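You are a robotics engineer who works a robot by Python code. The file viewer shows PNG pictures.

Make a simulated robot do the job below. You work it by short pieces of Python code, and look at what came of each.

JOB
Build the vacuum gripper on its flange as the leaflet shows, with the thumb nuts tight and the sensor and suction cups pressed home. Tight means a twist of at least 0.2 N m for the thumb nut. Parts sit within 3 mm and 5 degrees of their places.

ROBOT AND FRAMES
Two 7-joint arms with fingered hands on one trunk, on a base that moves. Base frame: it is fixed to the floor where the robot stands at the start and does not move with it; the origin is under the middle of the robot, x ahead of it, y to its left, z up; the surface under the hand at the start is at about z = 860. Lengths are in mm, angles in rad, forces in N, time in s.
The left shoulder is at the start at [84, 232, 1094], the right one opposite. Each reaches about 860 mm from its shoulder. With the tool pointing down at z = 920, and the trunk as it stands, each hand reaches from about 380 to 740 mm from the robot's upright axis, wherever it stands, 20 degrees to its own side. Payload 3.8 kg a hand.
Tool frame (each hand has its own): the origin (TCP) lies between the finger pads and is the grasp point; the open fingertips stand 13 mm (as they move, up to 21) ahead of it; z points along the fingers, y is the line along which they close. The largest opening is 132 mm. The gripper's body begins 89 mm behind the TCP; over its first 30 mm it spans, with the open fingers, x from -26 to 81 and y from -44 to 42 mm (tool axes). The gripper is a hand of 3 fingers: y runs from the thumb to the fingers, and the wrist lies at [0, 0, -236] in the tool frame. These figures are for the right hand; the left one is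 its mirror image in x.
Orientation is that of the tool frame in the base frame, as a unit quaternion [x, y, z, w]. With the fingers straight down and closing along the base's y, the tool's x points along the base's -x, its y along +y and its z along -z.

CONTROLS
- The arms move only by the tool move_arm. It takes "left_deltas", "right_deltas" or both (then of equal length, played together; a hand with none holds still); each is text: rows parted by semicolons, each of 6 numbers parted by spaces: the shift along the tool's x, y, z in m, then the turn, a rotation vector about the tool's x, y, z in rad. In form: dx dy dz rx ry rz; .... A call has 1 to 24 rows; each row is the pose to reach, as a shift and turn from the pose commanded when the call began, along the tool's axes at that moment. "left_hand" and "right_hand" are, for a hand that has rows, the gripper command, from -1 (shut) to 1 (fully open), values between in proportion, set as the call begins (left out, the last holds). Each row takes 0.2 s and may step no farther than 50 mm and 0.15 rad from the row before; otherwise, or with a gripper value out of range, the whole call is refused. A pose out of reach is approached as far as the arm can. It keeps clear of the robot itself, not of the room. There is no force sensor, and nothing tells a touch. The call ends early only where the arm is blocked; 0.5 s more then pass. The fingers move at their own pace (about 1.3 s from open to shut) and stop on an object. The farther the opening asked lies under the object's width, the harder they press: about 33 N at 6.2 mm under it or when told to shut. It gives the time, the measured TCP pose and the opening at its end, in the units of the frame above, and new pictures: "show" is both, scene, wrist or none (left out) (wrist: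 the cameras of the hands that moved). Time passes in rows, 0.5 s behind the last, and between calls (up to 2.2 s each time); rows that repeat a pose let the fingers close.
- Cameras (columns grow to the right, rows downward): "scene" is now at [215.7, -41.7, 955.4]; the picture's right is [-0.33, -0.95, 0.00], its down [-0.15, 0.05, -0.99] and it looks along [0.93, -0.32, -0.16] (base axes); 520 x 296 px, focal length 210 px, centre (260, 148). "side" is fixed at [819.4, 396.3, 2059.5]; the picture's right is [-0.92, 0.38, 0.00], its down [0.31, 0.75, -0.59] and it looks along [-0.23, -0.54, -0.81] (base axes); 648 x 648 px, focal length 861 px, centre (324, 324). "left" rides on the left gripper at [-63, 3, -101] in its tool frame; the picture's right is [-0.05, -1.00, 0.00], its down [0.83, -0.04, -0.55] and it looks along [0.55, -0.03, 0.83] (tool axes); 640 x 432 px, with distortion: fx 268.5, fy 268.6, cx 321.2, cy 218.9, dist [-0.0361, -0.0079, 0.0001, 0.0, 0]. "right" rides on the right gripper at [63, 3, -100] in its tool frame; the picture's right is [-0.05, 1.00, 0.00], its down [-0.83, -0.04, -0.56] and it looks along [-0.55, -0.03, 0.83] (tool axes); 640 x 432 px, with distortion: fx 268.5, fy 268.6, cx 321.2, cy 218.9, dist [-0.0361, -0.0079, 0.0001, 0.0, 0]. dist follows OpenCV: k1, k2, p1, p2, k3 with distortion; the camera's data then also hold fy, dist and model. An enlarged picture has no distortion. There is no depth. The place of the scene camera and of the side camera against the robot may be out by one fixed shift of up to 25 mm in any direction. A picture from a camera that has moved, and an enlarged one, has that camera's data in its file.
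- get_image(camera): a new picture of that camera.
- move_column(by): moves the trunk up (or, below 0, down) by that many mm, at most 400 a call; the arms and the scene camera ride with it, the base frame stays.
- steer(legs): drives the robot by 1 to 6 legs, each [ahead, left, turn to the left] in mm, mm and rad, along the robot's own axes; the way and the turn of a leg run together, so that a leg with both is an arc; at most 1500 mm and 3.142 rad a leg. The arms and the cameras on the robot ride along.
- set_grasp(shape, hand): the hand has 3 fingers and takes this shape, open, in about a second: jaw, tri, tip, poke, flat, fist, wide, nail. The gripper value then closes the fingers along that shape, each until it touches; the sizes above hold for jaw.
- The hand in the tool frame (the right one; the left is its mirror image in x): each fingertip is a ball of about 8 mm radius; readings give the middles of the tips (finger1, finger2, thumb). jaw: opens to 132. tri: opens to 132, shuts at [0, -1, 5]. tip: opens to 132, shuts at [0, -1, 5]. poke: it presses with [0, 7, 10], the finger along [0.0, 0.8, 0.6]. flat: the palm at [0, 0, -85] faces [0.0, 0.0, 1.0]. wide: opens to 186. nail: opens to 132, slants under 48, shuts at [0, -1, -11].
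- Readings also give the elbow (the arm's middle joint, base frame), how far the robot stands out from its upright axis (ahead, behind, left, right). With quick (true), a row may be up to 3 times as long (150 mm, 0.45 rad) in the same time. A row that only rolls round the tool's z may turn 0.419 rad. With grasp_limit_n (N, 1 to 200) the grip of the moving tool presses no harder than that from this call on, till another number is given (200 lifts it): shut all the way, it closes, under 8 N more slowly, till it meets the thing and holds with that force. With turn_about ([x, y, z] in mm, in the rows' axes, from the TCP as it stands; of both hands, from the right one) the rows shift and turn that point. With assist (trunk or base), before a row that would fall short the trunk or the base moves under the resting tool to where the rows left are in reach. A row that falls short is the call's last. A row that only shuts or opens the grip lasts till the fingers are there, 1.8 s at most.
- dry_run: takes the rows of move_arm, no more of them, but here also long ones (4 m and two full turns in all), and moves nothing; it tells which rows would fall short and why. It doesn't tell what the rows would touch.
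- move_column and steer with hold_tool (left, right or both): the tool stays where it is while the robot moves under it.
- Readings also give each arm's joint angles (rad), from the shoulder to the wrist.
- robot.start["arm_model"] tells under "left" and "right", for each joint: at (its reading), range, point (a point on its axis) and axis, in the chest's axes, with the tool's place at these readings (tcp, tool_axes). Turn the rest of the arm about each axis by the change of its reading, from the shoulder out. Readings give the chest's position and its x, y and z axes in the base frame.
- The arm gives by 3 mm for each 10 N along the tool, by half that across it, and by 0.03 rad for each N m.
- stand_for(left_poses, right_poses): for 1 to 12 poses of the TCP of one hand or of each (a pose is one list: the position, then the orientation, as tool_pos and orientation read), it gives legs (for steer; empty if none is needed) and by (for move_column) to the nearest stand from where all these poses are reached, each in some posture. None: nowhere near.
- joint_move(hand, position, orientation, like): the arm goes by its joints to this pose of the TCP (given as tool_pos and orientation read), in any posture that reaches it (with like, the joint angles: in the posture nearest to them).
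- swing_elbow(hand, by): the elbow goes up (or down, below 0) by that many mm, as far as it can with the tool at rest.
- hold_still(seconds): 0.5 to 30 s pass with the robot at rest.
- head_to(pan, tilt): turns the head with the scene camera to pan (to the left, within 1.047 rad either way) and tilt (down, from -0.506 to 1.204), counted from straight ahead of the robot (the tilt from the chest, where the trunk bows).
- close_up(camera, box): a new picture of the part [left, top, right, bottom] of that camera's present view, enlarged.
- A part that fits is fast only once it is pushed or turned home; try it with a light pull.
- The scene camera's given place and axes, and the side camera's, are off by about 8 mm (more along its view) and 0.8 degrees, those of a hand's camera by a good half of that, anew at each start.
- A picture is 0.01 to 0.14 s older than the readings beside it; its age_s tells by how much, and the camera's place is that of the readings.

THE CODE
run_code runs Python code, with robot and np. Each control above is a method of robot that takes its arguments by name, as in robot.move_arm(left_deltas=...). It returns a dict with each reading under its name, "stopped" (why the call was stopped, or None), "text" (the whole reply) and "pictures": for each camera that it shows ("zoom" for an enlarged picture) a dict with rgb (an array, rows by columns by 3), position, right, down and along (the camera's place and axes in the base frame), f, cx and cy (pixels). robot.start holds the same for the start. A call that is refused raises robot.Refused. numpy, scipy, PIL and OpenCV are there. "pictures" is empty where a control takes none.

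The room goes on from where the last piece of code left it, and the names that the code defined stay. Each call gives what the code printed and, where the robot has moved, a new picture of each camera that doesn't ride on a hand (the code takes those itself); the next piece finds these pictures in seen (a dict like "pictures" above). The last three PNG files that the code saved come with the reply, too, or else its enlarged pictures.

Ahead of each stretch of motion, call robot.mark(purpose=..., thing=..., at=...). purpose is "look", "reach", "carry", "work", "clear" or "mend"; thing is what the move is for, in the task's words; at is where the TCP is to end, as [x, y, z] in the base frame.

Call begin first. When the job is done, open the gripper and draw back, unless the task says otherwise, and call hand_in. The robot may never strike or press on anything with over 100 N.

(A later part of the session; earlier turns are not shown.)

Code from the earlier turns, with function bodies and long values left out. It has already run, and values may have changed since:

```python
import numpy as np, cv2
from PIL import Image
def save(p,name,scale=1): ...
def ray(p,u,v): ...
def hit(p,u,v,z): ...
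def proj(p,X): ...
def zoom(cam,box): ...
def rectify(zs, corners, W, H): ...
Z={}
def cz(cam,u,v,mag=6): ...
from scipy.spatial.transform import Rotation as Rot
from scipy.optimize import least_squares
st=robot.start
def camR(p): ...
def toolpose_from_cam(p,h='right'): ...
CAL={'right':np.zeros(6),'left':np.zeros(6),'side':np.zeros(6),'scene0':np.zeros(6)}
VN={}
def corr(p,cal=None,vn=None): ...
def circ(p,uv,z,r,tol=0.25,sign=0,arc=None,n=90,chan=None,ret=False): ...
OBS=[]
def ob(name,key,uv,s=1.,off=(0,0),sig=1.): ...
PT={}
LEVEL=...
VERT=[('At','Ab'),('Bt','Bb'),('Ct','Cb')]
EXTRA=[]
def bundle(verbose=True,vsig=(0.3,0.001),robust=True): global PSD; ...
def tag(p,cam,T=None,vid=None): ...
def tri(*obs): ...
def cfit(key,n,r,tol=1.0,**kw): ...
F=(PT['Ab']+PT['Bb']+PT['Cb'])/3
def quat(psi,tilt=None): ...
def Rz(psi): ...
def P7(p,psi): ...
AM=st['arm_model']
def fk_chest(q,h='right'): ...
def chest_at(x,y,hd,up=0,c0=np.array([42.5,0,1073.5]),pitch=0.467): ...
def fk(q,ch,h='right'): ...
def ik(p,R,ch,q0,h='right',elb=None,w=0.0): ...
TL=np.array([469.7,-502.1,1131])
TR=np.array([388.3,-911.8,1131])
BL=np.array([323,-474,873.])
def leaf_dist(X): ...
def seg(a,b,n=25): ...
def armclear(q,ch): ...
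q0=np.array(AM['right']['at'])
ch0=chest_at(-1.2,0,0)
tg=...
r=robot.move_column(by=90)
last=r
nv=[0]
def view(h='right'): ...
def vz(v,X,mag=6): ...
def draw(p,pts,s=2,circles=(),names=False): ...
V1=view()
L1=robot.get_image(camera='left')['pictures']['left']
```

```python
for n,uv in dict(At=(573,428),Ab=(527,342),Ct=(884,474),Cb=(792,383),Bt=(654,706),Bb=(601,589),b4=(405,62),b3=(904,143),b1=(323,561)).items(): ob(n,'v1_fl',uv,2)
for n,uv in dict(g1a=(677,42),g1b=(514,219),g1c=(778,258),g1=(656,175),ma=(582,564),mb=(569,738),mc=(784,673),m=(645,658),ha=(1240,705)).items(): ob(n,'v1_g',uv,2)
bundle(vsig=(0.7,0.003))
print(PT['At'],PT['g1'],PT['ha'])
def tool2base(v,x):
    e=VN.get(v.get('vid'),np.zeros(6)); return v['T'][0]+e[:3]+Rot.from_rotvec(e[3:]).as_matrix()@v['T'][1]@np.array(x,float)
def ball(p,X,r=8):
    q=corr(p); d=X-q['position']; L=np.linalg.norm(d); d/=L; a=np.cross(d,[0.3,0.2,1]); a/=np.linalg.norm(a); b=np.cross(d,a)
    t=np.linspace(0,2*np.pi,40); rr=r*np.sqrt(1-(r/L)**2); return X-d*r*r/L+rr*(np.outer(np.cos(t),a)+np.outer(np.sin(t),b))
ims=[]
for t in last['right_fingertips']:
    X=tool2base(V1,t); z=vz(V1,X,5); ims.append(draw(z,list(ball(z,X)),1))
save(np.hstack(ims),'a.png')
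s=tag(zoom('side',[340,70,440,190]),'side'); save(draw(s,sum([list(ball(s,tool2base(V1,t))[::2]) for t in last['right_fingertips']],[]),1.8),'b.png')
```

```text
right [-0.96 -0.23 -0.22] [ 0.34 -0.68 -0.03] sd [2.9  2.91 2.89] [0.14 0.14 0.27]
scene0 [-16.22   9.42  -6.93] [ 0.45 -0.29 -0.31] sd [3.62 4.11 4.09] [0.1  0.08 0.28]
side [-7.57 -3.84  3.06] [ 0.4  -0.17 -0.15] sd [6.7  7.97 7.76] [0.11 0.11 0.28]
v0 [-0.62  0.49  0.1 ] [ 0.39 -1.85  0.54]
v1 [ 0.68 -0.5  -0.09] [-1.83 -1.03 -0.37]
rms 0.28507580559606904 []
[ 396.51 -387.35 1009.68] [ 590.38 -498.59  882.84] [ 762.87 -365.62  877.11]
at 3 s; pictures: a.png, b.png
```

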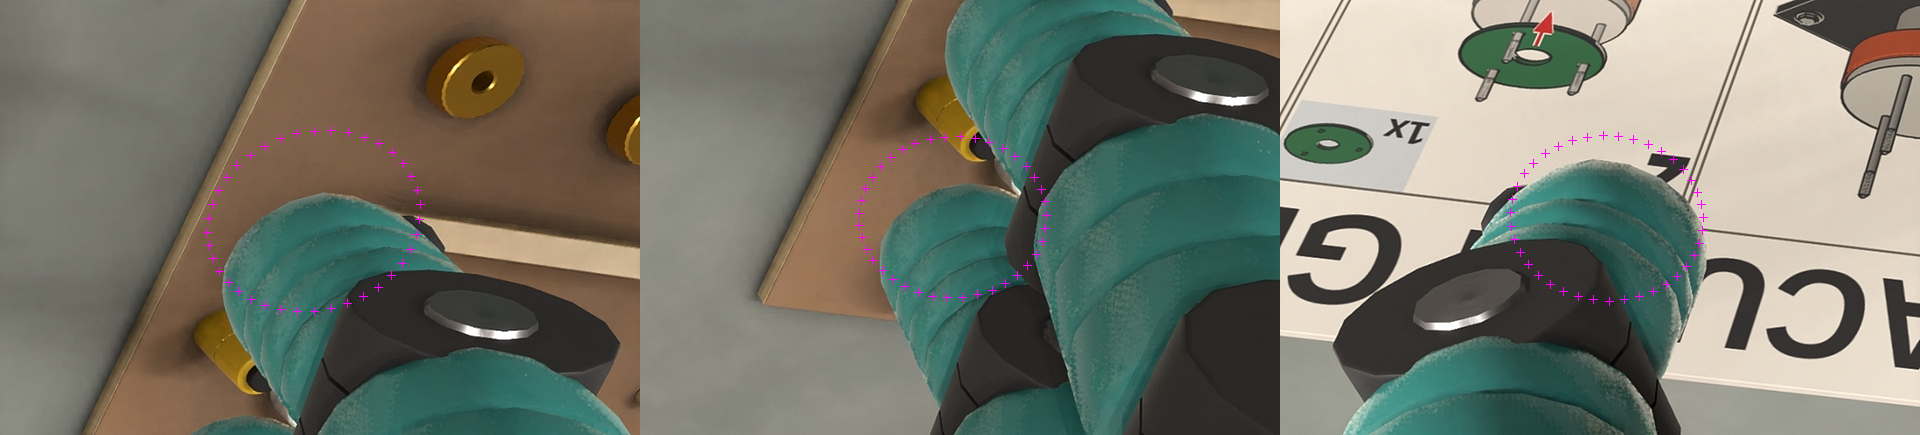

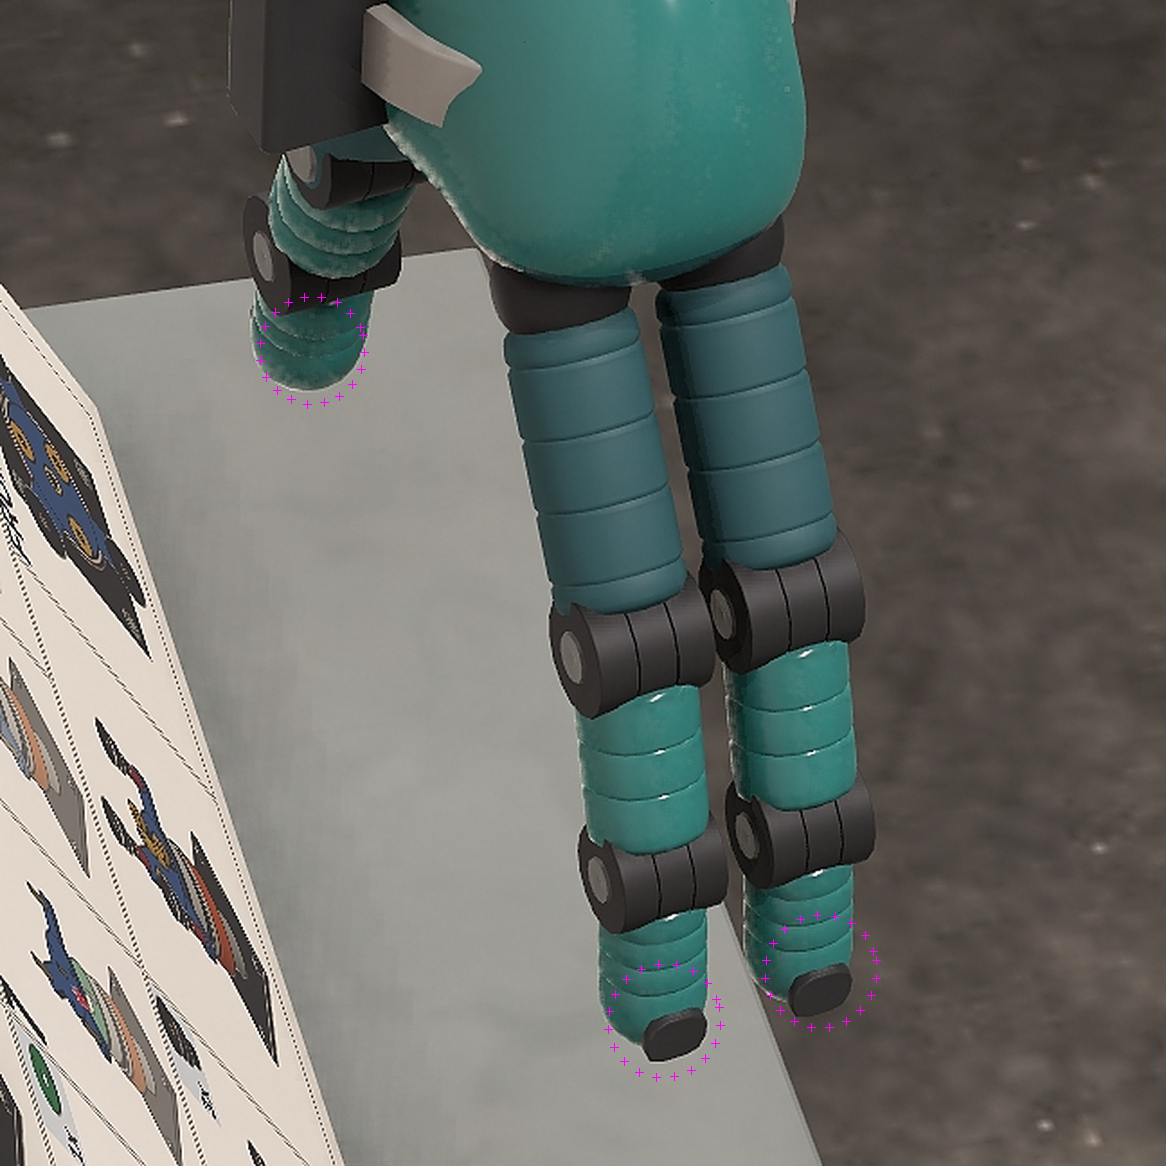

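```python
def chest_now(r): return np.array(r['chest position']),np.array(r['chest axes']).T
def chest_at(x,y,hd,c0=np.array([1.1,0,1169.]),pitch=0.2046):
    Rb=Rot.from_euler('z',hd).as_matrix(); return np.array([x,y,0])+Rb@c0, Rb@Rot.from_euler('y',pitch).as_matrix()
LO,HI=np.array(AM['right']['range']).T
def track(q,ch,p,psi,n=12):
    P0,R0_,_,_=fk(q,ch); ps0=np.degrees(np.arctan2(-R0_[1,0],-R0_[0,0])); ps0+=360*np.round((psi-ps0)/360)
    for s in np.linspace(0,1,n+1)[1:]:
        pt=P0+(np.array(p)-P0)*s; R=Rz(ps0+(psi-ps0)*s)
        for it in range(4):
            P,RR,pts,ax=fk(q,ch); J=np.vstack([np.cross(ax,P-pts).T,300*ax.T]); e=np.r_[pt-P,300*Rot.from_matrix(R@RR.T).as_rotvec()]
            free=np.ones(7,bool)
            for k in range(3):
                dq=np.zeros(7); Jf=J[:,free]; dq[free]=Jf.T@np.linalg.solve(Jf@Jf.T+25*np.eye(6),e)
                bad=((q+dq>HI-0.03)&(dq>0))|((q+dq<LO+0.03)&(dq<0))
                if not bad.any(): break
                free&=~bad
            q=np.clip(q+dq,LO,HI)
    P,RR,pts,ax=fk(q,ch); return q,np.linalg.norm(P-p),pts[3]
qn=np.array(last['right_joint angles'])
for stand in [(103,-51,0.262),(130,-20,0.1),(150,0,0),(80,-90,0.45),(60,-110,0.6)]:
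    ch=chest_at(*stand); print(stand,'shoulder',fk(qn,ch)[2][1],'hand',fk(qn,ch)[0]); q=qn.copy()
    for n,p,psi in [('g1',[591,-499,872],77),('up',[591,-480,1040],77),('fl',[419,-362,1040],19),('fl',[419,-362,945],19),('up',[419,-362,1040],19),('m',[723,-514,880],60),('fl',[419,-362,1040],90),('val',[572,44,880],90),('fl',[419,-362,1040],90),('g1',[591,-480,1000],77),('g2',[564,-615,872],77),('g1',[591,-480,1000],77),('fl',[419,-362,1040],19),('sp',[783,-339,868],60)]:
        q,e,el=track(q,ch,np.array(p,float),psi); print('  ',n,'err %.1f'%e,q,el.round(),'clear %.0f'%armclear(q,ch))
```

```text
(103, -51, 0.262) shoulder [ 188.8  -279.45 1164.55] hand [ 578.3  -381.23 1216.83]
   g1 err 0.0 [ 0.14  1.68 -0.21  1.66 -1.49  1.29  0.6 ] [ 314. -577. 1190.] clear 15
   up err 0.0 [ 0.18  2.22 -0.28  1.66 -0.92  1.26  0.44] [ 304. -518. 1351.] clear 172
   fl err 0.0 [ 0.83  2.53 -0.7   2.48 -0.9   1.08  1.85] [ 184. -499. 1400.] clear 208
   fl err 9.1 [ 0.21  2.53 -0.54  2.48 -1.04  0.61  1.89] [ 278. -459. 1419.] clear 149
   up err 0.0 [ 0.84  2.53 -0.7   2.48 -0.9   1.08  1.85] [ 184. -500. 1400.] clear 208
   m err 0.0 [ 0.95  1.35 -0.7   0.97 -1.66  1.51  0.6 ] [ 425. -506. 1136.] clear 6
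   fl err 0.0 [ 0.84  2.53 -0.71  2.48 -0.91  1.09  0.62] [ 184. -501. 1399.] clear 208
   val err 184.5 [-0.81  2.52  0.99  2.1  -1.2   0.82  1.32] [ 420. -412. 1337.] clear 227
   fl err 0.0 [-0.85  1.62  1.35  2.41 -1.21  1.67  0.99] [ 233. -593. 1238.] clear 185
   g1 err 0.0 [-0.97  1.9   1.06  1.63 -1.27  1.43  0.6 ] [ 305. -561. 1270.] clear 119
   g2 err 0.0 [-1.12  1.94  0.63  1.35 -1.02  0.99  0.12] [ 311. -561. 1259.] clear 38
   g1 err 0.0 [-0.87  1.9   0.97  1.64 -1.27  1.43  0.6 ] [ 305. -562. 1268.] clear 118
   fl err 0.0 [-0.79  1.62  1.3   2.41 -1.21  1.68  2.23] [ 235. -594. 1233.] clear 183
   sp err 70.0 [-1.08  2.52  0.71  1.3  -0.86  0.84  0.87] [ 439. -427. 1284.] clear 151
(130, -20, 0.1) shoulder [ 177.83 -259.3  1164.55] hand [ 545.82 -422.57 1216.83]
   g1 err 0.0 [-0.95  2.35  0.43  1.48 -0.84  0.83  0.27] [ 357. -487. 1294.] clear 58
   up err 0.0 [-0.37  2.22  0.35  1.53 -0.96  1.32  0.39] [ 299. -504. 1335.] clear 167
   fl err 0.0 [-0.02  1.59  0.66  2.38 -1.23  1.85  2.2 ] [ 233. -577. 1185.] clear 174
   fl err 0.0 [-0.12  1.5   0.41  2.45 -1.54  1.67  2.16] [ 217. -580. 1151.] clear 138
   up err 0.0 [-0.02  1.59  0.66  2.38 -1.23  1.85  2.2 ] [ 233. -578. 1185.] clear 174
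   m err 0.0 [ 1.09  1.12 -0.6   0.83 -1.9   1.61  0.48] [ 427. -472. 1113.] clear 24
   fl err 0.0 [ 0.65  2.47 -0.5   2.41 -0.89  1.07  0.52] [ 174. -477. 1404.] clear 208
   val err 172.5 [-1.12  2.5   1.27  2.18 -1.45  0.78  1.37] [ 401. -442. 1290.] clear 180
   fl err 0.0 [-1.01  1.75  1.45  2.34 -1.21  1.58  0.85] [ 202. -567. 1264.] clear 198
   g1 err 0.0 [-1.12  2.08  1.19  1.53 -1.22  1.39  0.5 ] [ 300. -531. 1280.] clear 122
   g2 err 0.0 [-1.12  2.23  0.48  1.2  -0.71  0.93 -0.1 ] [ 332. -516. 1269.] clear 44
   g1 err 0.0 [-0.52  2.2   0.42  1.55 -1.    1.22  0.41] [ 306. -508. 1322.] clear 137
   fl err 0.0 [-0.14  1.64  0.74  2.37 -1.22  1.79  2.17] [ 226. -577. 1201.] clear 180
   sp err 119.8 [-0.91  2.48  0.66  1.54 -0.97  0.75  0.92] [ 384. -449. 1312.] clear 142
(150, 0, 0) shoulder [ 173.7  -242.88 1164.55] hand [ 523.55 -442.07 1216.83]
   g1 err 0.0 [-1.02  2.44  0.51  1.41 -0.79  0.85  0.19] [ 354. -470. 1289.] clear 57
   up err 0.0 [-0.52  2.33  0.45  1.46 -0.88  1.28  0.29] [ 300. -477. 1345.] clear 171
   fl err 0.0 [ 0.1   1.64  0.52  2.35 -1.23  1.8   2.1 ] [ 211. -563. 1198.] clear 184
   fl err 0.0 [ 0.01  1.56  0.27  2.42 -1.52  1.63  2.09] [ 200. -565. 1164.] clear 144
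   up err 0.0 [ 0.09  1.65  0.52  2.35 -1.23  1.8   2.1 ] [ 211. -563. 1199.] clear 184
   m err 0.0 [ 1.18  1.   -0.57  0.72 -2.01  1.64  0.39] [ 432. -447. 1109.] clear 46
   fl err 0.0 [ 0.18  1.6   0.47  2.35 -1.24  1.86  0.88] [ 218. -563. 1183.] clear 180
   val err 0.0 [ 1.4   0.36 -1.05  1.6  -1.92  1.75  1.42] [ 500. -243. 1073.] clear 254
   fl err 0.0 [ 1.68  2.07 -1.28  2.43 -1.18  1.5   0.74] [ 180. -542. 1287.] clear 204
   g1 err 0.0 [ 1.57  1.7  -1.39  1.63 -1.32  1.47  0.5 ] [ 298. -534. 1258.] clear 114
   g2 err 0.0 [ 1.27  1.66 -1.53  1.28 -1.22  1.15  0.06] [ 296. -542. 1220.] clear 22
   g1 err 0.0 [ 1.57  1.7  -1.39  1.63 -1.32  1.47  0.5 ] [ 298. -534. 1258.] clear 114
   fl err 0.0 [ 1.69  2.07 -1.28  2.43 -1.18  1.5   1.98] [ 181. -542. 1286.] clear 204
   sp err 0.0 [ 1.54  0.82 -1.42  0.71 -1.44  1.39  0.72] [ 490. -368. 1155.] clear 138
(80, -90, 0.45) shoulder [ 206.99 -298.39 1164.55] hand [ 608.65 -325.58 1216.83]
   g1 err 0.0 [ 0.47  2.06 -0.98  1.79 -1.13  0.85  0.56] [ 364. -550. 1296.] clear 61
   up err 0.0 [ 0.62  2.34 -0.83  1.79 -0.89  1.19  0.47] [ 311. -526. 1370.] clear 177
   fl err 20.1 [ 1.08  2.53 -0.93  2.45 -0.93  1.24  1.96] [ 221. -542. 1372.] clear 203
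   fl err 29.0 [ 0.32  2.53 -0.74  2.45 -0.97  0.65  1.88] [ 312. -473. 1416.] clear 138
   up err 20.1 [ 1.08  2.53 -0.93  2.45 -0.93  1.24  1.96] [ 221. -542. 1372.] clear 203
   m err 0.0 [ 0.99  1.66 -1.18  1.14 -1.24  1.24  0.67] [ 437. -527. 1203.] clear 61
   fl err 29.7 [ 1.18  2.45 -0.98  2.41 -0.96  1.33  0.76] [ 237. -556. 1352.] clear 199
   val err 0.0 [ 1.36  0.68 -1.03  1.55 -1.83  1.67  1.54] [ 534. -252. 1096.] clear 237
   fl err 0.7 [-1.09  1.49  1.56  2.48 -1.19  1.64  1.09] [ 260. -613. 1244.] clear 179
   g1 err 0.0 [-1.12  1.67  1.23  1.75 -1.34  1.48  0.71] [ 314. -592. 1255.] clear 114
   g2 err 0.0 [-1.09  1.61  0.75  1.51 -1.3   1.11  0.3 ] [ 293. -605. 1234.] clear 28
   g1 err 0.0 [-1.07  1.67  1.2   1.75 -1.35  1.5   0.71] [ 314. -593. 1252.] clear 112
   fl err 9.2 [-1.08  1.5   1.55  2.44 -1.17  1.66  2.31] [ 265. -611. 1245.] clear 174
   sp err 45.6 [-1.11  2.44  0.64  1.24 -0.8   0.88  0.88] [ 473. -423. 1277.] clear 157
(60, -110, 0.6) shoulder [ 216.7  -297.07 1164.55] hand [ 617.91 -263.93 1216.83]
   g1 err 0.0 [ 0.66  2.17 -1.35  1.83 -1.01  0.73  0.49] [ 381. -529. 1319.] clear 70
   up err 0.0 [ 0.78  2.45 -1.12  1.83 -0.85  1.15  0.44] [ 313. -517. 1380.] clear 179
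   fl err 30.8 [ 1.59  2.54 -1.31  2.43 -1.06  1.52  2.09] [ 248. -581. 1299.] clear 186
   fl err 39.4 [ 0.49  2.54 -1.01  2.43 -0.94  0.68  1.83] [ 322. -477. 1412.] clear 132
   up err 30.8 [ 1.59  2.54 -1.31  2.43 -1.06  1.52  2.09] [ 248. -581. 1299.] clear 186
   m err 0.0 [ 1.46  1.82 -1.96  1.18 -0.97  1.06  0.58] [ 454. -505. 1247.] clear 98
   fl err 30.4 [ 1.81  2.49 -1.43  2.45 -1.12  1.64  0.94] [ 267. -590. 1266.] clear 176
   val err 140.8 [-0.79  2.4   0.84  2.06 -1.26  0.77  1.49] [ 475. -386. 1328.] clear 218
   fl err 10.2 [-1.04  1.35  1.55  2.47 -1.17  1.73  1.12] [ 280. -616. 1223.] clear 164
   g1 err 0.0 [-1.06  1.48  1.23  1.8  -1.4   1.57  0.74] [ 318. -602. 1232.] clear 103
   g2 err 0.0 [-1.02  1.33  0.82  1.56 -1.48  1.26  0.34] [ 278. -619. 1195.] clear 14
   g1 err 0.0 [-1.07  1.48  1.23  1.8  -1.4   1.57  0.74] [ 318. -601. 1233.] clear 104
   fl err 9.2 [-1.03  1.35  1.54  2.47 -1.17  1.74  2.36] [ 280. -616. 1220.] clear 163
   sp err 23.0 [-1.12  2.46  0.41  1.12 -0.52  0.88  0.73] [ 500. -382. 1272.] clear 184
at 3 s; pictures: none, as the robot has not moved
```

```python
H='left'
def armclear(q,ch,h='left'):
    P,R,pts,_=fk(q,ch,h); return min(leaf_dist(seg(pts[3],pts[5])).min(),leaf_dist(seg(pts[1],pts[3])).min())
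def yaw(R): return np.degrees(np.arctan2(-R[1,0],-R[0,0]))
def track(q,ch,p,psi,n=12,h='left'):
    P0,R0_,_,_=fk(q,ch,h); ps0=yaw(R0_); ps0+=360*np.round((psi-ps0)/360)
    for s in np.linspace(0,1,n+1)[1:]:
        pt=P0+(np.array(p)-P0)*s; R=Rz(ps0+(psi-ps0)*s)
        for it in range(4):
            P,RR,pts,ax=fk(q,ch,h); J=np.vstack([np.cross(ax,P-pts).T,300*ax.T]); e=np.r_[pt-P,300*Rot.from_matrix(R@RR.T).as_rotvec()]
            free=np.ones(7,bool)
            for k in range(3):
                dq=np.zeros(7); Jf=J[:,free]; dq[free]=Jf.T@np.linalg.solve(Jf@Jf.T+25*np.eye(6),e)
                bad=((q+dq>HI-0.03)&(dq>0))|((q+dq<LO+0.03)&(dq<0))
                if not bad.any(): break
                free&=~bad
            q=np.clip(q+dq,LO,HI)
    P,RR,pts,ax=fk(q,ch,h); return q,np.linalg.norm(P-p),pts[3]
qn=np.array(last['left_joint angles'])
for stand in [(76,-488,-0.436),(50,-500,-0.436),(80,-520,-0.3),(20,-470,-0.6),(0,-440,-0.75)]:
    ch=chest_at(*stand); print(stand,'shoulder',fk(qn,ch,H)[2][1],'hand',fk(qn,ch,H)[0]); q=qn.copy()
    for n,p,psi in [('via',[520,-380,1100],30),('g1',[591,-499,872],77),('up',[591,-480,1040],77),('fl',[419,-362,1040],19),('fl',[419,-362,945],19),('up',[419,-362,1040],19),('m',[723,-514,880],60),('fl',[419,-362,1040],90),('val',[572,44,880],90),('fl',[419,-362,1040],90),('g1',[591,-480,1000],77),('g2',[564,-615,872],77),('g1',[591,-480,1000],77),('fl',[419,-362,1040],19),('sp',[783,-339,868],60),('fl',[419,-362,1040],60),('w1',[382,-143,880],60),('A',[397,-388,1000],-100),('cup3',[654,4,900],60)]:
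        q,e,el=track(q,ch,np.array(p,float),psi); print('  ',n,'err %.1f'%e,q,el.round(),'clear %.0f'%armclear(q,ch))
```

```text
0.0 [-0.29  1.2   0.71  1.48 -1.9   1.74  0.03] [ 276.   25. 1076.] clear 338
   fl err 0.0 [-0.24  2.15  0.77  2.45 -1.03  1.31  1.52] [ 378.  -72. 1338.] clear 208
   g1 err 18.9 [-0.98  2.52  1.22  1.76 -1.15  1.23  1.03] [ 463. -187. 1315.] clear 163
   g2 err 139.4 [-0.98  2.52  1.05  2.01 -1.3   0.8   1.23] [ 464. -185. 1310.] clear 92
   g1 err 18.9 [-0.98  2.52  1.22  1.76 -1.15  1.23  1.03] [ 463. -187. 1315.] clear 163
   fl err 0.0 [-0.82  2.08  1.36  2.43 -1.12  1.43  0.34] [ 395.  -65. 1306.] clear 208
   sp err 76.8 [-1.1   2.45  0.82  1.4  -1.01  0.85  0.11] [ 465. -155. 1282.] clear 302
   fl err 0.0 [-0.37  2.12  0.9   2.45 -1.06  1.35  1.01] [ 384.  -70. 1329.] clear 208
   w1 err 7.3 [-1.12  1.25  0.88  2.48 -1.75  1.29  0.29] [ 176.   50. 1204.] clear 351
   A err 108.6 [-1.12  2.19  1.04  2.48 -1.6   0.96 -1.66] [ 426.  -86. 1280.] clear 159
   cup3 err 0.0 [-1.12  2.01  0.62  1.17 -0.9   1.07 -0.59] [ 386.  -36. 1263.] clear 351
(50, -500, -0.436) shoulder [ 187.44 -306.69 1192.19] hand [ 320.23 -649.5  1245.77]
   via err 0.0 [ 1.64  1.6  -0.99  2.05 -1.18  1.76  0.3 ] [ 428. -103. 1269.] clear 244
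   g1 err 0.0 [ 1.41  1.09 -1.27  1.71 -1.64  1.41  1.14] [ 502. -218. 1158.] clear 118
   up err 0.0 [ 1.65  1.22 -1.14  1.73 -1.39  1.69  1.1 ] [ 492. -201. 1235.] clear 187
   fl err 0.0 [ 0.96  1.56 -0.28  2.46 -1.19  1.79  0.42] [ 416.  -73. 1201.] clear 208
   fl err 6.5 [ 0.6   1.22 -0.17  2.48 -1.58  1.95  0.38] [ 411.  -86. 1073.] clear 153
   up err 0.0 [ 0.88  1.38 -0.12  2.46 -1.22  1.97  0.49] [ 434.  -91. 1150.] clear 208
   m err 0.0 [ 1.31  0.71 -0.72  0.96 -2.03  1.7   0.3 ] [ 502. -314. 1092.] clear 164
   fl err 0.0 [ 0.89  1.41 -0.14  2.46 -1.21  1.94  1.72] [ 431.  -87. 1160.] clear 208
   val err 0.0 [-0.19  1.26  0.61  1.33 -1.89  1.7  -0.03] [ 277.    7. 1086.] clear 346
   fl err 0.0 [ 1.04  1.63 -0.39  2.47 -1.18  1.71  1.62] [ 407.  -68. 1224.] clear 208
   g1 err 0.0 [ 1.31  1.07 -0.74  1.75 -1.63  1.88  1.12] [ 499. -210. 1148.] clear 155
   g2 err 0.0 [ 1.3   0.67 -0.95  1.51 -1.89  1.7   1.22] [ 498. -325. 1081.] clear 76
   g1 err 0.0 [ 1.31  1.07 -0.74  1.75 -1.63  1.88  1.12] [ 499. -210. 1148.] clear 155
   fl err 0.0 [ 0.99  1.59 -0.32  2.46 -1.19  1.76  0.41] [ 413.  -71. 1209.] clear 208
   sp err 0.0 [ 1.25  0.94 -0.74  0.74 -1.91  1.58 -0.09] [ 501. -240. 1111.] clear 245
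   fl err 0.0 [ 0.96  1.55 -0.27  2.46 -1.19  1.79  1.13] [ 417.  -73. 1200.] clear 208
   w1 err 0.0 [ 0.02  2.53 -0.97  2.47 -1.27  0.18  0.1 ] [ 315. -130. 1408.] clear 341
   A err 0.0 [-0.88  2.17  1.26  2.45 -1.24  1.3  -1.68] [ 386.  -98. 1308.] clear 171
   cup3 err 0.1 [-1.12  2.26  0.22  0.96 -0.37  1.02 -0.88] [ 405.  -99. 1267.] clear 359
(80, -520, -0.3) shoulder [ 189.96 -309.84 1192.19] hand [ 368.   -631.49 1245.77]
   via err 0.0 [ 1.68  1.47 -0.99  2.07 -1.19  1.77  0.3 ] [ 430. -104. 1266.] clear 244
   g1 err 0.0 [ 1.45  0.97 -1.29  1.73 -1.66  1.43  1.14] [ 502. -217. 1152.] clear 118
   up err 0.0 [ 1.69  1.1  -1.14  1.75 -1.4   1.7   1.11] [ 494. -200. 1234.] clear 187
   fl err 0.0 [ 1.1   1.39 -0.36  2.48 -1.2   1.87  0.45] [ 424.  -80. 1177.] clear 208
   fl err 10.7 [ 0.79  1.23 -0.39  2.48 -1.56  1.87  0.36] [ 411.  -80. 1094.] clear 150
   up err 0.0 [ 1.04  1.3  -0.27  2.47 -1.21  1.97  0.49] [ 433.  -91. 1151.] clear 208
   m err 0.0 [ 1.37  0.61 -0.8   0.99 -2.    1.69  0.32] [ 505. -310. 1095.] clear 167
   fl err 0.0 [ 1.06  1.32 -0.29  2.48 -1.21  1.94  1.71] [ 431.  -87. 1158.] clear 208
   val err 0.0 [-0.01  1.33  0.38  1.32 -1.84  1.67 -0.04] [ 276.    4. 1096.] clear 339
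   fl err 0.0 [ 1.06  1.32 -0.29  2.48 -1.21  1.95  1.72] [ 431.  -88. 1158.] clear 208
   g1 err 0.0 [ 1.33  0.92 -0.71  1.76 -1.68  1.95  1.12] [ 499. -216. 1130.] clear 153
   g2 err 0.0 [ 1.31  0.54 -0.94  1.53 -1.95  1.75  1.2 ] [ 496. -327. 1067.] clear 77
   g1 err 0.0 [ 1.33  0.92 -0.71  1.76 -1.68  1.95  1.12] [ 499. -216. 1130.] clear 153
   fl err 0.0 [ 1.06  1.33 -0.3   2.48 -1.21  1.94  0.47] [ 430.  -87. 1159.] clear 208
   sp err 0.0 [ 1.29  0.81 -0.7   0.77 -2.01  1.62 -0.1 ] [ 500. -241. 1102.] clear 242
   fl err 0.0 [ 1.04  1.29 -0.27  2.47 -1.21  1.97  1.2 ] [ 433.  -91. 1150.] clear 208
   w1 err 0.0 [ 0.44  2.36 -1.1   2.48 -1.53  0.53  0.24] [ 253.  -60. 1373.] clear 331
   A err 0.0 [-1.04  2.26  1.46  2.45 -1.26  1.32 -1.7 ] [ 382.  -97. 1303.] clear 171
   cup3 err 1.0 [-1.12  2.5   0.01  0.93 -0.02  1.01 -1.05] [ 422. -132. 1270.] clear 349
(20, -470, -0.6) shoulder [ 187.16 -301.72 1192.19] hand [ 262.19 -661.62 1245.77]
   via err 0.0 [ 1.59  1.75 -1.    2.05 -1.17  1.74  0.3 ] [ 428. -102. 1275.] clear 244
   g1 err 0.0 [ 1.36  1.23 -1.26  1.7  -1.6   1.37  1.14] [ 504. -219. 1169.] clear 118
   up err 0.0 [ 1.6   1.37 -1.14  1.72 -1.38  1.68  1.1 ] [ 493. -200. 1240.] clear 187
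   fl err 0.0 [ 0.62  1.92 -0.1   2.44 -1.11  1.5   0.31] [ 386.  -65. 1283.] clear 208
   fl err 4.6 [ 0.39  1.34  0.    2.48 -1.56  1.86  0.41] [ 418.  -76. 1097.] clear 154
   up err 0.0 [ 0.6   1.59  0.08  2.44 -1.2   1.83  0.45] [ 426.  -76. 1189.] clear 208
   m err 0.0 [ 1.25  0.85 -0.69  0.95 -1.98  1.67  0.32] [ 504. -311. 1098.] clear 166
   fl err 0.0 [ 0.61  1.55  0.09  2.44 -1.2   1.87  1.71] [ 431.  -80. 1177.] clear 208
   val err 0.0 [-0.41  1.17  0.83  1.36 -1.89  1.71  0.  ] [ 276.   16. 1085.] clear 352
   fl err 0.0 [ 0.03  1.93  0.48  2.4  -1.12  1.5   1.54] [ 384.  -65. 1284.] clear 208
   g1 err 0.0 [-0.89  2.52  0.97  1.57 -1.02  1.22  0.9 ] [ 446. -234. 1324.] clear 162
   g2 err 102.5 [-1.    2.52  0.98  1.84 -1.24  0.81  1.19] [ 456. -235. 1304.] clear 65
   g1 err 0.0 [-1.04  2.48  1.2   1.57 -1.14  1.31  0.95] [ 455. -222. 1301.] clear 162
   fl err 0.0 [-0.85  1.93  1.33  2.37 -1.17  1.51  0.3 ] [ 383.  -65. 1283.] clear 208
   sp err 63.2 [-1.11  2.47  0.63  1.19 -0.76  0.86 -0.05] [ 460. -206. 1277.] clear 279
   fl err 0.0 [ 0.02  1.93  0.5   2.4  -1.12  1.5   1.02] [ 384.  -65. 1284.] clear 208
   w1 err 0.0 [-1.11  1.11  0.91  2.45 -1.76  1.35  0.3 ] [ 163.   49. 1187.] clear 359
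   A err 0.0 [-1.09  2.04  1.44  2.44 -1.29  1.37 -1.62] [ 405.  -93. 1287.] clear 171
   cup3 err 0.0 [-1.12  1.96  0.47  1.02 -0.75  1.08 -0.68] [ 388.  -59. 1257.] clear 364
(0, -440, -0.75) shoulder [ 190.42 -298.59 1192.19] hand [ 210.84 -665.66 1245.77]
   via err 0.0 [ 1.56  1.9  -1.02  2.06 -1.15  1.71  0.3 ] [ 429. -100. 1284.] clear 244
   g1 err 0.0 [ 1.31  1.37 -1.27  1.71 -1.56  1.32  1.16] [ 509. -221. 1183.] clear 118
   up err 0.0 [ 1.56  1.52 -1.15  1.73 -1.36  1.65  1.11] [ 495. -198. 1247.] clear 188
   fl err 0.0 [ 0.8   2.26 -0.46  2.46 -1.01  1.25  0.19] [ 353.  -81. 1356.] clear 208
   fl err 2.9 [ 0.05  2.5  -0.22  2.48 -1.11  0.65  0.17] [ 368. -181. 1411.] clear 154
   up err 0.0 [ 0.53  2.53 -0.36  2.45 -0.82  0.99 -0.03] [ 307. -126. 1422.] clear 208
   m err 62.4 [-1.08  2.53  0.74  1.3  -0.88  0.88  0.34] [ 473. -270. 1285.] clear 179
   fl err 0.0 [-0.31  1.77  0.86  2.4  -1.18  1.64  1.64] [ 413.  -65. 1243.] clear 208
   val err 0.0 [-0.6   1.07  0.98  1.41 -1.87  1.69  0.04] [ 275.   26. 1089.] clear 355
   fl err 0.0 [-0.25  1.76  0.81  2.4  -1.18  1.66  1.65] [ 414.  -65. 1239.] clear 208
   g1 err 0.0 [-0.72  2.45  0.69  1.6  -0.93  1.16  0.89] [ 446. -240. 1340.] clear 162
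   g2 err 67.4 [-1.1   2.53  1.01  1.69 -1.21  0.88  1.2 ] [ 473. -275. 1286.] clear 68
   g1 err 0.0 [-0.99  2.35  1.09  1.59 -1.13  1.3   0.98] [ 462. -219. 1304.] clear 162
   fl err 0.0 [-0.76  1.81  1.25  2.38 -1.18  1.58  0.37] [ 404.  -64. 1263.] clear 208
   sp err 44.0 [-1.12  2.49  0.41  1.07 -0.49  0.87 -0.17] [ 476. -246. 1273.] clear 263
   fl err 0.0 [ 0.54  2.52 -0.36  2.45 -0.82  1.    0.69] [ 308. -125. 1420.] clear 208
   w1 err 13.8 [ 0.09  2.52 -1.32  2.45 -0.23  0.1  -0.89] [ 356. -153. 1407.] clear 341
   A err 11.1 [ 0.19  2.52 -0.09  2.45 -0.87  0.86 -1.95] [ 345. -173. 1424.] clear 161
   cup3 err 0.0 [ 0.26  2.04 -1.19  1.17 -0.47  0.96 -0.81] [ 409.  -81. 1285.] clear 338
at 3 s; pictures: none, as the robot has not moved
```

```python
robot.mark(purpose='reach',thing='gasket',at=[591,-499,882])
r=robot.steer(legs=[[135,-475,-0.436]]); print(r['text'])
robot.mark(purpose='look',thing='flange',at=[float(v) for v in r['left_tool_pos']])
r=robot.head_to(pan=0.75,tilt=0.15); print(r['text']); last=r
```

```text
clock: 7.8
left_tool_pos: [298.4, -640.0, 1248.1]
left_orientation: [0.205, 0.979, -0.001, 0.001]
left_opening: 132.0
left_shape: jaw
left_fingertips: [[-11.5, 74.1, 5.1], [11.0, 73.9, 5.4], [-0.1, -75.1, 4.0]]
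left_joint angles: [2.224, 0.627, -0.934, 1.632, -1.0, 1.95, 0.141]
left_elbow: [418.8, -394.8, 1357.0]
right_tool_pos: [187.3, -1050.5, 1219.1]
right_orientation: [0.206, 0.978, 0.0, -0.001]
right_opening: 132.0
right_shape: jaw
right_fingertips: [[12.6, 74.2, 4.8], [-12.2, 73.9, 5.3], [-0.1, -75.0, 3.2]]
right_joint angles: [0.157, 2.524, 0.017, 1.492, -0.623, 1.593, 1.585]
right_elbow: [-80.3, -917.9, 1426.3]
trunk travel left (down, up): [-465.0, 17.0]
robot x, y, heading: [27.6, -498.4, -0.413]
stands out: [406.0, 280.0, 317.0, 527.0]
chest position: [25.7, -496.2, 1169.8]
chest axes: [[0.896, -0.3957, -0.2013], [0.4039, 0.9148, -0.0005], [0.1843, -0.0809, 0.9795]]
head pan, tilt: [-0.799, -0.002]
clock: 9.9
left_tool_pos: [298.2, -640.7, 1247.9]
left_orientation: [0.205, 0.979, -0.001, 0.001]
left_opening: 132.0
left_shape: jaw
left_fingertips: [[-11.5, 74.1, 5.1], [11.0, 73.9, 5.4], [-0.1, -75.1, 4.0]]
left_joint angles: [2.224, 0.627, -0.934, 1.632, -1.0, 1.95, 0.141]
left_elbow: [418.8, -394.8, 1357.0]
right_tool_pos: [188.3, -1050.7, 1218.3]
right_orientation: [0.206, 0.978, 0.0, -0.001]
right_opening: 132.0
right_shape: jaw
right_fingertips: [[12.6, 74.2, 4.8], [-12.2, 73.9, 5.3], [-0.1, -75.0, 3.2]]
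right_joint angles: [0.157, 2.524, 0.017, 1.492, -0.625, 1.593, 1.585]
right_elbow: [-77.3, -920.2, 1427.2]
trunk travel left (down, up): [-465.0, 17.0]
robot x, y, heading: [27.6, -498.6, -0.413]
stands out: [407.0, 280.0, 316.0, 527.0]
chest position: [26.2, -497.5, 1169.3]
chest axes: [[0.896, -0.3957, -0.2016], [0.404, 0.9148, 0.0], [0.1844, -0.0814, 0.9795]]
head pan, tilt: [0.749, 0.152]
at 10 s; pictures: scene, side
```

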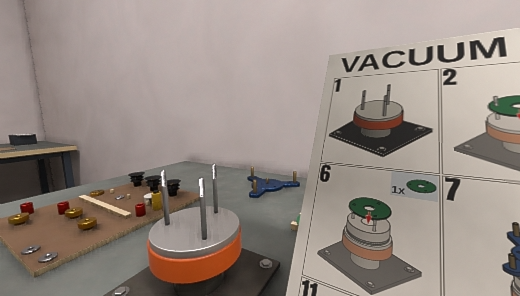

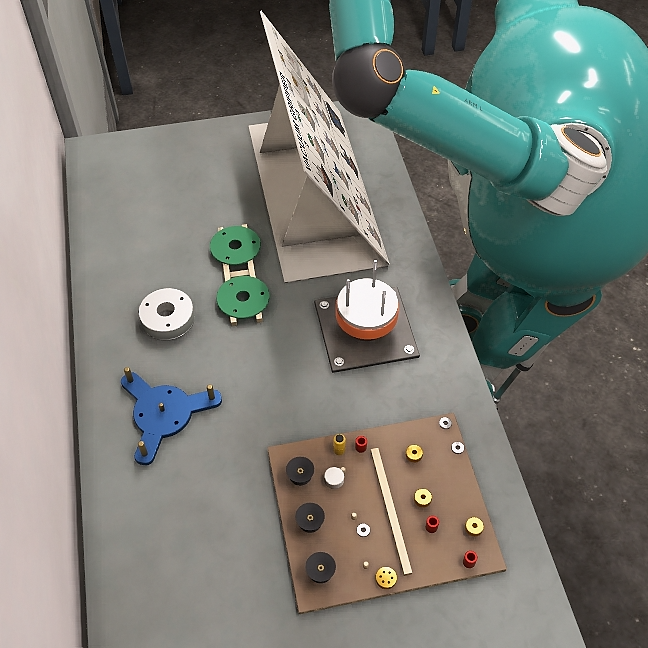

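```python
from scipy.interpolate import PchipInterpolator, CubicSpline
CMD={}
def setcmd(p,R): CMD['p']=np.array(p,float); CMD['R']=np.array(R); 
Vs=view('left'); setcmd(*Vs['T']); CMD['psi']=yaw(CMD['R']); CMD['open']=132; print(CMD)
def gval(op): return float(np.clip(op/66.-1,-1,1))
def handpts(p,R,op):
    P=[]
    for z in np.linspace(-90,13,6):
        for x in (-22,22): P+=[[x,op/2+18,z],[x,-op/2-18,z]]
    for z in np.linspace(-240,-85,6):
        for a in np.linspace(0,2*np.pi,10,endpoint=False): P.append([42*np.cos(a),45*np.sin(a),z])
    for x in(-85,-55):
        for y in(-18,22):
            for z in(-135,-85): P.append([x,y,z])
    return p+np.array(P)@R.T
def plan(wps,v=40,w=7.5,ease=2.0,nmin=2):
    """wps: list of (x,y,z,psi); a smooth path through them, as rows (x,y,z,psi)"""
    W=np.array([list(CMD['p'])+[CMD['psi']]]+[list(a) for a in wps],float)
    cost=lambda d:np.maximum(np.linalg.norm(d[:,:3],axis=1)/v,np.abs(d[:,3])/w)
    c=np.maximum(cost(np.diff(W,axis=0)),1e-4); s=np.r_[0,np.cumsum(c**0.75)]
    D=PchipInterpolator(s,W)(np.linspace(0,s[-1],600)) if len(W)>2 else W[0]+np.linspace(0,1,600)[:,None]*(W[1]-W[0])
    L=np.r_[0,np.cumsum(cost(np.diff(D,axis=0))+1e-9)]
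    n=max(nmin,int(np.ceil(L[-1]+min(ease,L[-1]))))
    t=(np.arange(n)+0.5); sp=np.minimum(1,np.minimum(t,n-t)/max(ease,1e-3)); u=np.cumsum(sp)/sp.sum()*L[-1]
    return np.stack([np.interp(u,L,D[:,k]) for k in range(4)],1)
TILT=[np.zeros(3)]   # a small lean of the tool (base frame rotation vector)
def Rt_(psi): return Rot.from_rotvec(TILT[0]).as_matrix()@Rz(psi)
def rowtext(rows):
    out=[]
    for x in rows:
        d=CMD['R'].T@(x[:3]-CMD['p'])/1000; rv=Rot.from_matrix(CMD['R'].T@Rt_(x[3])).as_rotvec()
        out.append(' '.join('%.5f'%a for a in np.r_[d,rv]))
    return '; '.join(out)
def brief(r):
    R=Rot.from_quat(r['left_orientation']).as_matrix(); q=np.array(r['left_joint angles'])
    print('t',r['clock'],'pos',r['left_tool_pos'],'cmd',CMD['p'].round(1),'psi %.1f/%.1f'%(yaw(R),CMD['psi']),'lean',(R[:2,2]*1000).round(0),'open',r['left_opening'],'tips',r['left_fingertips'])
    print('   q',q,'elbow',r['left_elbow'],'leaf %.0f'%armclear(q,chest_now(r)),'chest',r['chest position'],'STOP' if r['stopped'] else '',r['stopped'] or '')
    extra=[l for l in r['text'].split('\n') if l.split(':')[0] not in ('clock','left_tool_pos','left_orientation','left_opening','left_shape','left_fingertips','left_joint angles','left_elbow','right_tool_pos','right_orientation','right_opening','right_shape','right_fingertips','right_joint angles','right_elbow','trunk travel left (down, up)','robot x, y, heading','stands out','chest position','chest axes','head pan, tilt')]
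    if extra: print('   !!',extra)
    return extra
def play(rows,op=None,lim=None,dry=False,quiet=False):
    global last
    rows=np.atleast_2d(rows); o=CMD['open'] if op is None else op
    cl=min(leaf_dist(handpts(x[:3],Rz(x[3]),max(o,last['left_opening']))).min() for x in rows)
    if dry:
        print(len(rows),'rows; hand to leaflet %.0f'%cl); print(robot.dry_run(left_deltas=rowtext(rows[:24]))['text']); return
    assert cl>8,('leaflet',cl)
    for i in range(0,len(rows),24):
        part=rows[i:i+24]; kw={}
        if op is not None: kw['left_hand']=gval(op); CMD['open']=op
        if lim is not None: kw['grasp_limit_n']=lim
        r=robot.move_arm(left_deltas=rowtext(part),**kw); last=r
        setcmd(part[-1,:3],Rt_(part[-1,3])); CMD['psi']=part[-1,3]
        if not quiet or r['stopped']: ex=brief(r)
        if r['stopped']: raise RuntimeError('stopped: '+str(r['stopped']))
    return r
def go(wps,op=None,lim=None,dry=False,quiet=False,**kw):
    if np.ndim(wps)==1: wps=[wps]
    return play(plan(wps,**kw),op,lim,dry,quiet)
wp=[(385,-480,1215,5),(480,-375,1090,35)]
print(plan(wp).round()); go(wp,dry=True)
robot.mark(purpose='reach',thing='gasket',at=[591,-499,872])
go(wp,op=106)
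V2=view('left'); save(draw(V2,list(PT)),'a.png')
```

```text
{'p': array([ 298.86, -641.12, 1246.82]), 'R': array([[-0.92,  0.4 , -0.  ],
       [ 0.4 ,  0.92, -0.  ],
       [-0.  , -0.  , -1.  ]]), 'psi': np.float64(-23.672963500210862), 'open': 132}
[[ 303. -632. 1247.  -22.]
 [ 314. -607. 1245.  -18.]
 [ 331. -573. 1241.  -13.]
 [ 348. -540. 1234.   -7.]
 [ 366. -508. 1225.   -1.]
 [ 387. -478. 1214.    6.]
 [ 407. -451. 1197.   12.]
 [ 426. -427. 1175.   18.]
 [ 444. -407. 1149.   24.]
 [ 462. -390. 1120.   30.]
 [ 476. -378. 1098.   34.]
 [ 480. -375. 1090.   35.]]
12 rows; hand to leaflet 15
every row is in reach
left fingertips at the last pose, as now bent (base frame): [[447.0, -306.0, 1087.0], [427.0, -320.0, 1087.0], [522.0, -435.0, 1088.0]]
t 12.6 pos [478.4, -373.4, 1090.6] cmd [ 480. -375. 1090.] psi 34.9/35.0 lean [2. 7.] open 104.8 tips [[-12.9, 61.1, 5.2], [11.7, 60.8, 5.8], [0.6, -62.5, 4.1]]
   q [ 1.89  1.63 -1.3   2.13 -1.16  1.65  0.39] elbow [387.0, -95.0, 1292.4] leaf 234 chest [27.4, -497.6, 1169.2]  
   !! ["left joints allow a turn about the tool's z of: [3.316, -2.618]"]
at 13 s; pictures: scene, side, a.png
```

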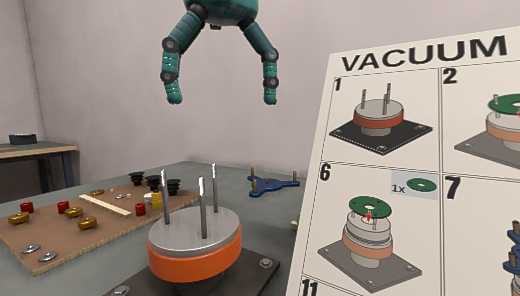

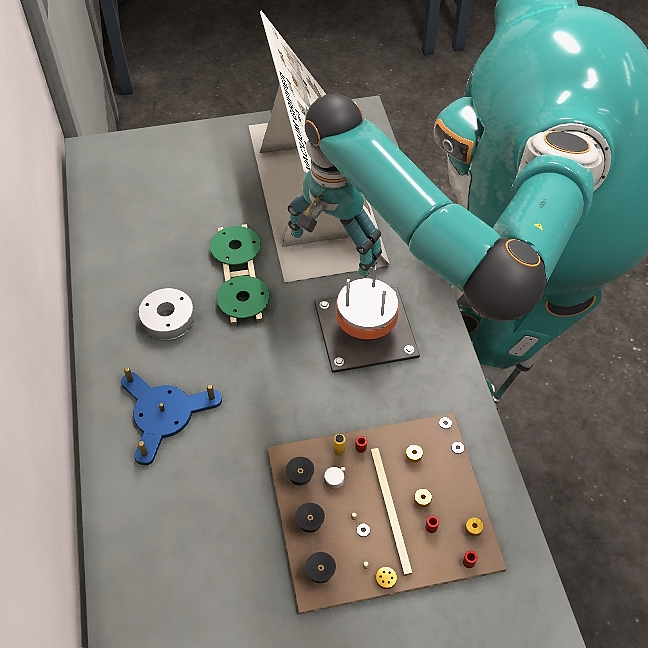

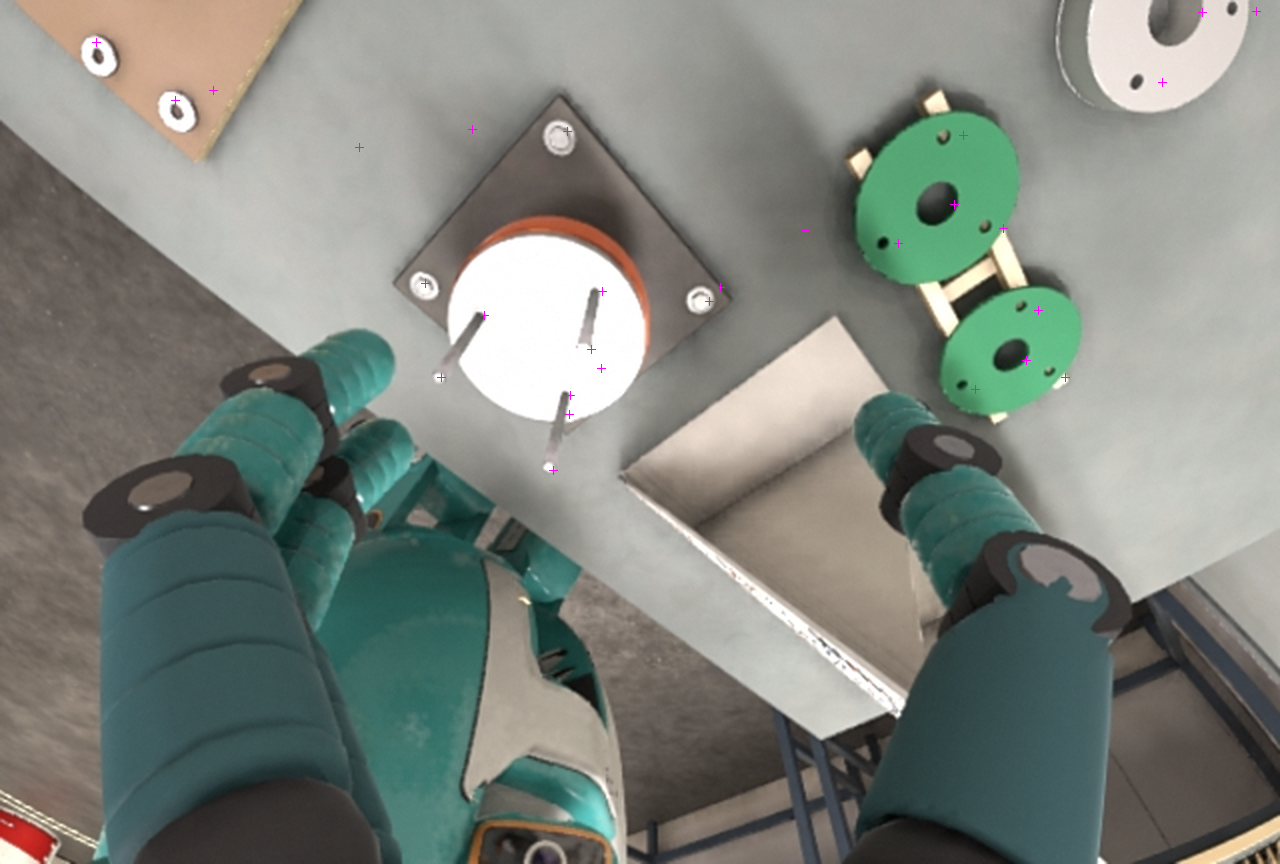

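```python
VS={'v0':(4,0.01),'v1':(4,0.01)}
import inspect
def bundle(verbose=True,vsig=(0.7,0.003),robust=True):
    names=sorted({o['n'] for o in OBS}); cams=sorted({o['p']['cam'] for o in OBS}); vids=sorted({o['p']['vid'] for o in OBS if 'vid' in o['p']})
    for o in OBS:
        if o['n'] not in PT: PT[o['n']]=hit(corr(o['p']),*o['uv'],890)
    x0=np.concatenate([CAL[c] for c in cams]+[VN.get(v,np.zeros(6)) for v in vids]+[PT[n] for n in names])
    nc=len(cams)*6; nv_=len(vids)*6
    ci={c:6*i for i,c in enumerate(cams)}; vi={v:nc+6*i for i,v in enumerate(vids)}; ni={n:nc+nv_+3*i for i,n in enumerate(names)}
    def unpack(x): return ({c:x[i:i+6] for c,i in ci.items()},{v:x[i:i+6] for v,i in vi.items()},{n:x[i:i+3] for n,i in ni.items()})
    def pri(x):
        cal,vn,pt=unpack(x); r=[]
        for c in cams: r.append(cal[c]/([3]*3+[0.006]*3 if c in('right','left') else [15]*3+[0.012]*3))
        for v in vids: s=VS.get(v,vsig); r.append(vn[v]/([s[0]]*3+[s[1]]*3))
        for L in LEVEL:
            zz=np.array([pt[n][2] for n in L if n in pt])
            if len(zz): r.append((zz-zz.mean())/0.05)
        for a,b in VERT:
            if a in pt and b in pt: r.append((pt[a]-pt[b])[:2]/0.1)
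        for e in EXTRA: r.append(np.atleast_1d(e(cal,pt)))
        return np.concatenate(r)
    x=x0.copy()
    for o in OBS: o['w']=1.
    for it in range(8):
        cal,vn,pt=unpack(x); J=np.zeros((2*len(OBS),len(x))); r0=np.zeros(2*len(OBS))
        for k,o in enumerate(OBS):
            p=o['p']; q=corr(p,cal,vn); X=pt[o['n']]; uv=proj(q,np.vstack([X,X+1e-3*np.eye(3)])); e=(uv[0]-o['uv'])/o['sig']
            if robust and it>=2: o['w']=1/np.sqrt(1+(np.linalg.norm(e)/2.5)**2)
            s=o['w']/o['sig']; D=(uv[1:]-uv[0]).T/1e-3*s; r0[2*k:2*k+2]=e*o['w']; j=J[2*k:2*k+2]
            j[:,ni[o['n']]:ni[o['n']]+3]=D
            Rt=p['T'][1] if 'T' in p else np.eye(3); i=ci[p['cam']]
            j[:,i:i+3]=-D@Rt; j[:,i+3:i+6]=-D@np.cross(Rt.T,X-q['position']).T
            if 'vid' in p: i=vi[p['vid']]; j[:,i:i+3]=-D; j[:,i+3:i+6]=-D@np.cross(np.eye(3),X-p['T'][0]).T
        rp=pri(x); Jp=np.empty((len(rp),len(x)))
        for i in range(len(x)):
            y=x.copy(); y[i]+=1e-5; Jp[:,i]=(pri(y)-rp)/1e-5
        J=np.vstack([J,Jp]); r0=np.r_[r0,rp]
        Hh=J.T@J+1e-6*np.eye(len(x)); dx=-np.linalg.solve(Hh,J.T@r0); x=x+dx
        if it>=3 and np.abs(dx).max()<0.01: break
    cal,vn,pt=unpack(x); CAL.update(cal); VN.update(vn); PT.update(pt)
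    sd=np.sqrt(np.diag(np.linalg.inv(Hh)))
    if verbose:
        for c,i in ci.items(): print(c,CAL[c][:3],np.degrees(CAL[c][3:]),'sd',sd[i:i+3],np.degrees(sd[i+3:i+6]))
        for v in vids: print(v,VN[v][:3],VN[v][3:]*1000)
        res=[(o['n'],o['p']['cam'],o['p'].get('vid'),(proj(corr(o['p']),PT[o['n']])-o['uv']).round(1).tolist(),o['sig']) for o in OBS]
        print('rms',np.sqrt(np.mean([(np.array(r[3])/r[4])**2 for r in res])),[r[:4] for r in res if np.abs(r[3]).max()>2*r[4]][:15])
for n,uv in dict(w2=(99,56),w1=(177,111),b2=(560,137),b3=(424,287),b1=(701,301),Ct=(438,378),At=(549,467),g1=(937,203),g1c=(943,137),g1a=(882,243),g1b=(985,226),g2=(1011,355),g2a=(962,385),g2b=(1049,372),g2c=(1020,306),ma=(1136,82),mb=(1232,8)).items(): ob(n,V2,uv,2,sig=1.0)
bundle(); print(PT['At'],PT['g1'],PT['ha'])
RAD={}
for n in PT:
    RAD[n]=3.5 if (n[:2] in('g1','g2') and len(n)==3) or n in('ma','mb','mc','ha','hb','hc') else None
RAD.update(g1=11.85,g2=11.85,m=15.3,w1=4.0,w2=4.0,w3=4.0,n1=4.0,n2=4.0,n3=4.0,At=2.05,Bt=2.05,Ct=2.05,val=14.3,sl1=6.0,sl2=6.0,sl3=6.0,cup1=20.85,cup2=20.85,cup3=20.85)
def auto(v,names,mag=6,tol=0.9,add=True,show=True,sig=0.7):
    tiles=[]; out={}
    for n in names:
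        u,w=proj(corr(v),PT[n]); Hh,W=v['rgb'].shape[:2]
        if not(4<u<W-4 and 4<w<Hh-4): print(n,'out of view'); continue
        z=vz(v,PT[n],mag); uv,C,rr,res=circ(z,proj(corr(z),PT[n]),PT[n][2],RAD[n],min(tol,RAD[n]*0.45))
        ok=abs(rr-RAD[n])<0.15+0.03*RAD[n] and res<0.09
        print(n,'d',(C-PT[n])[:2],'r %.2f res %.2f'%(rr,res),'' if ok else 'BAD',end=' | ')
        if ok:
            out[n]=C
            if add: z2={k:x for k,x in z.items() if k!='rgb'}; ob(n,z2,uv,sig=sig)
        if show:
            im=draw(z,[C],1,[(C,rr)]); hw=int(max(40,1.5*np.linalg.norm(proj(corr(z),C+[rr,0,0])-uv),1.5*np.linalg.norm(proj(corr(z),C+[0,rr,0])-uv)))
            t=cv2.resize(cv2.getRectSubPix(im,(2*hw,2*hw),(float(uv[0]),float(uv[1]))),(240,240),interpolation=cv2.INTER_CUBIC); cv2.putText(t,n,(3,15),0,0.6,(255,0,0),2); tiles.append(t)
    print()
    if show and tiles:
        while len(tiles)%6: tiles.append(np.zeros((240,240,3),np.uint8))
        save(np.vstack([np.hstack(tiles[i:i+6]) for i in range(0,len(tiles),6)]),show if isinstance(show,str) else 'a.png')
    return out
auto(V2,['At','Ct','g1','g1a','g1b','g1c','g2','g2a','g2b','g2c','ma','w1','w2'])
Z['v2_fl']=vz(V2,F+[10,10,-20],3); save(draw(Z['v2_fl'],list(PT)),'b.png')
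SC1=tag(robot.get_image(camera='scene')['pictures']['scene'],'scene1'); CAL['scene1']=np.zeros(6)
Z['c1_fl']=vz(SC1,F+[0,0,10],2.2); save(draw(Z['c1_fl'],list(PT),2.6),'c.png')
```

```text
left [-1.18 -0.87 -2.84] [ 0.35 -0.04  0.21] sd [2.51 2.45 2.43] [0.19 0.25 0.25]
right [ 0.15 -0.15  2.27] [ 0.15 -0.29 -0.11] sd [2.58 2.51 2.44] [0.26 0.26 0.28]
scene0 [-19.51   8.43 -11.32] [ 0.47 -0.28 -0.07] sd [4.03 3.87 3.73] [0.1  0.08 0.25]
side [-13.22  -3.38  -3.08] [ 0.42 -0.14  0.07] sd [5.95 8.21 8.85] [0.1  0.11 0.25]
v0 [-0.92  0.45 -1.94] [-2.63 -8.72  3.1 ]
v1 [ 0.65 -0.71 -2.09] [-4.61 -7.1   2.56]
v3 [ 0.08 -0.    0.15] [-1.05 -0.98 -1.  ]
rms 0.28581051394253487 []
[ 394.11 -386.92 1005.14] [ 588.09 -497.13  878.4 ] [ 759.74 -363.69  872.69]
At d [-0.25 -0.59] r 1.99 res 0.02  | Ct d [-0.25 -0.24] r 1.98 res 0.02  | g1 d [ 0.13 -0.36] r 11.83 res 0.03  | g1a d [ 0.07 -0.5 ] r 3.52 res 0.02  | g1b d [-0.01 -0.43] r 3.52 res 0.03  | g1c d [ 0.1  -0.29] r 3.53 res 0.02  | g2 d [-0.04 -0.71] r 11.83 res 0.04  | g2a d [ 0.04 -0.66] r 3.51 res 0.03  | g2b d [ 0.09 -0.48] r 3.51 res 0.04  | g2c d [-0.01 -0.43] r 3.53 res 0.03  | ma d [-0.03 -0.01] r 3.52 res 0.02  | w1 d [-0.56  0.42] r 4.04 res 0.02  | w2 d [-0.56  0.62] r 4.01 res 0.04  |
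at 13 s; pictures: a.png, b.png, c.png
```

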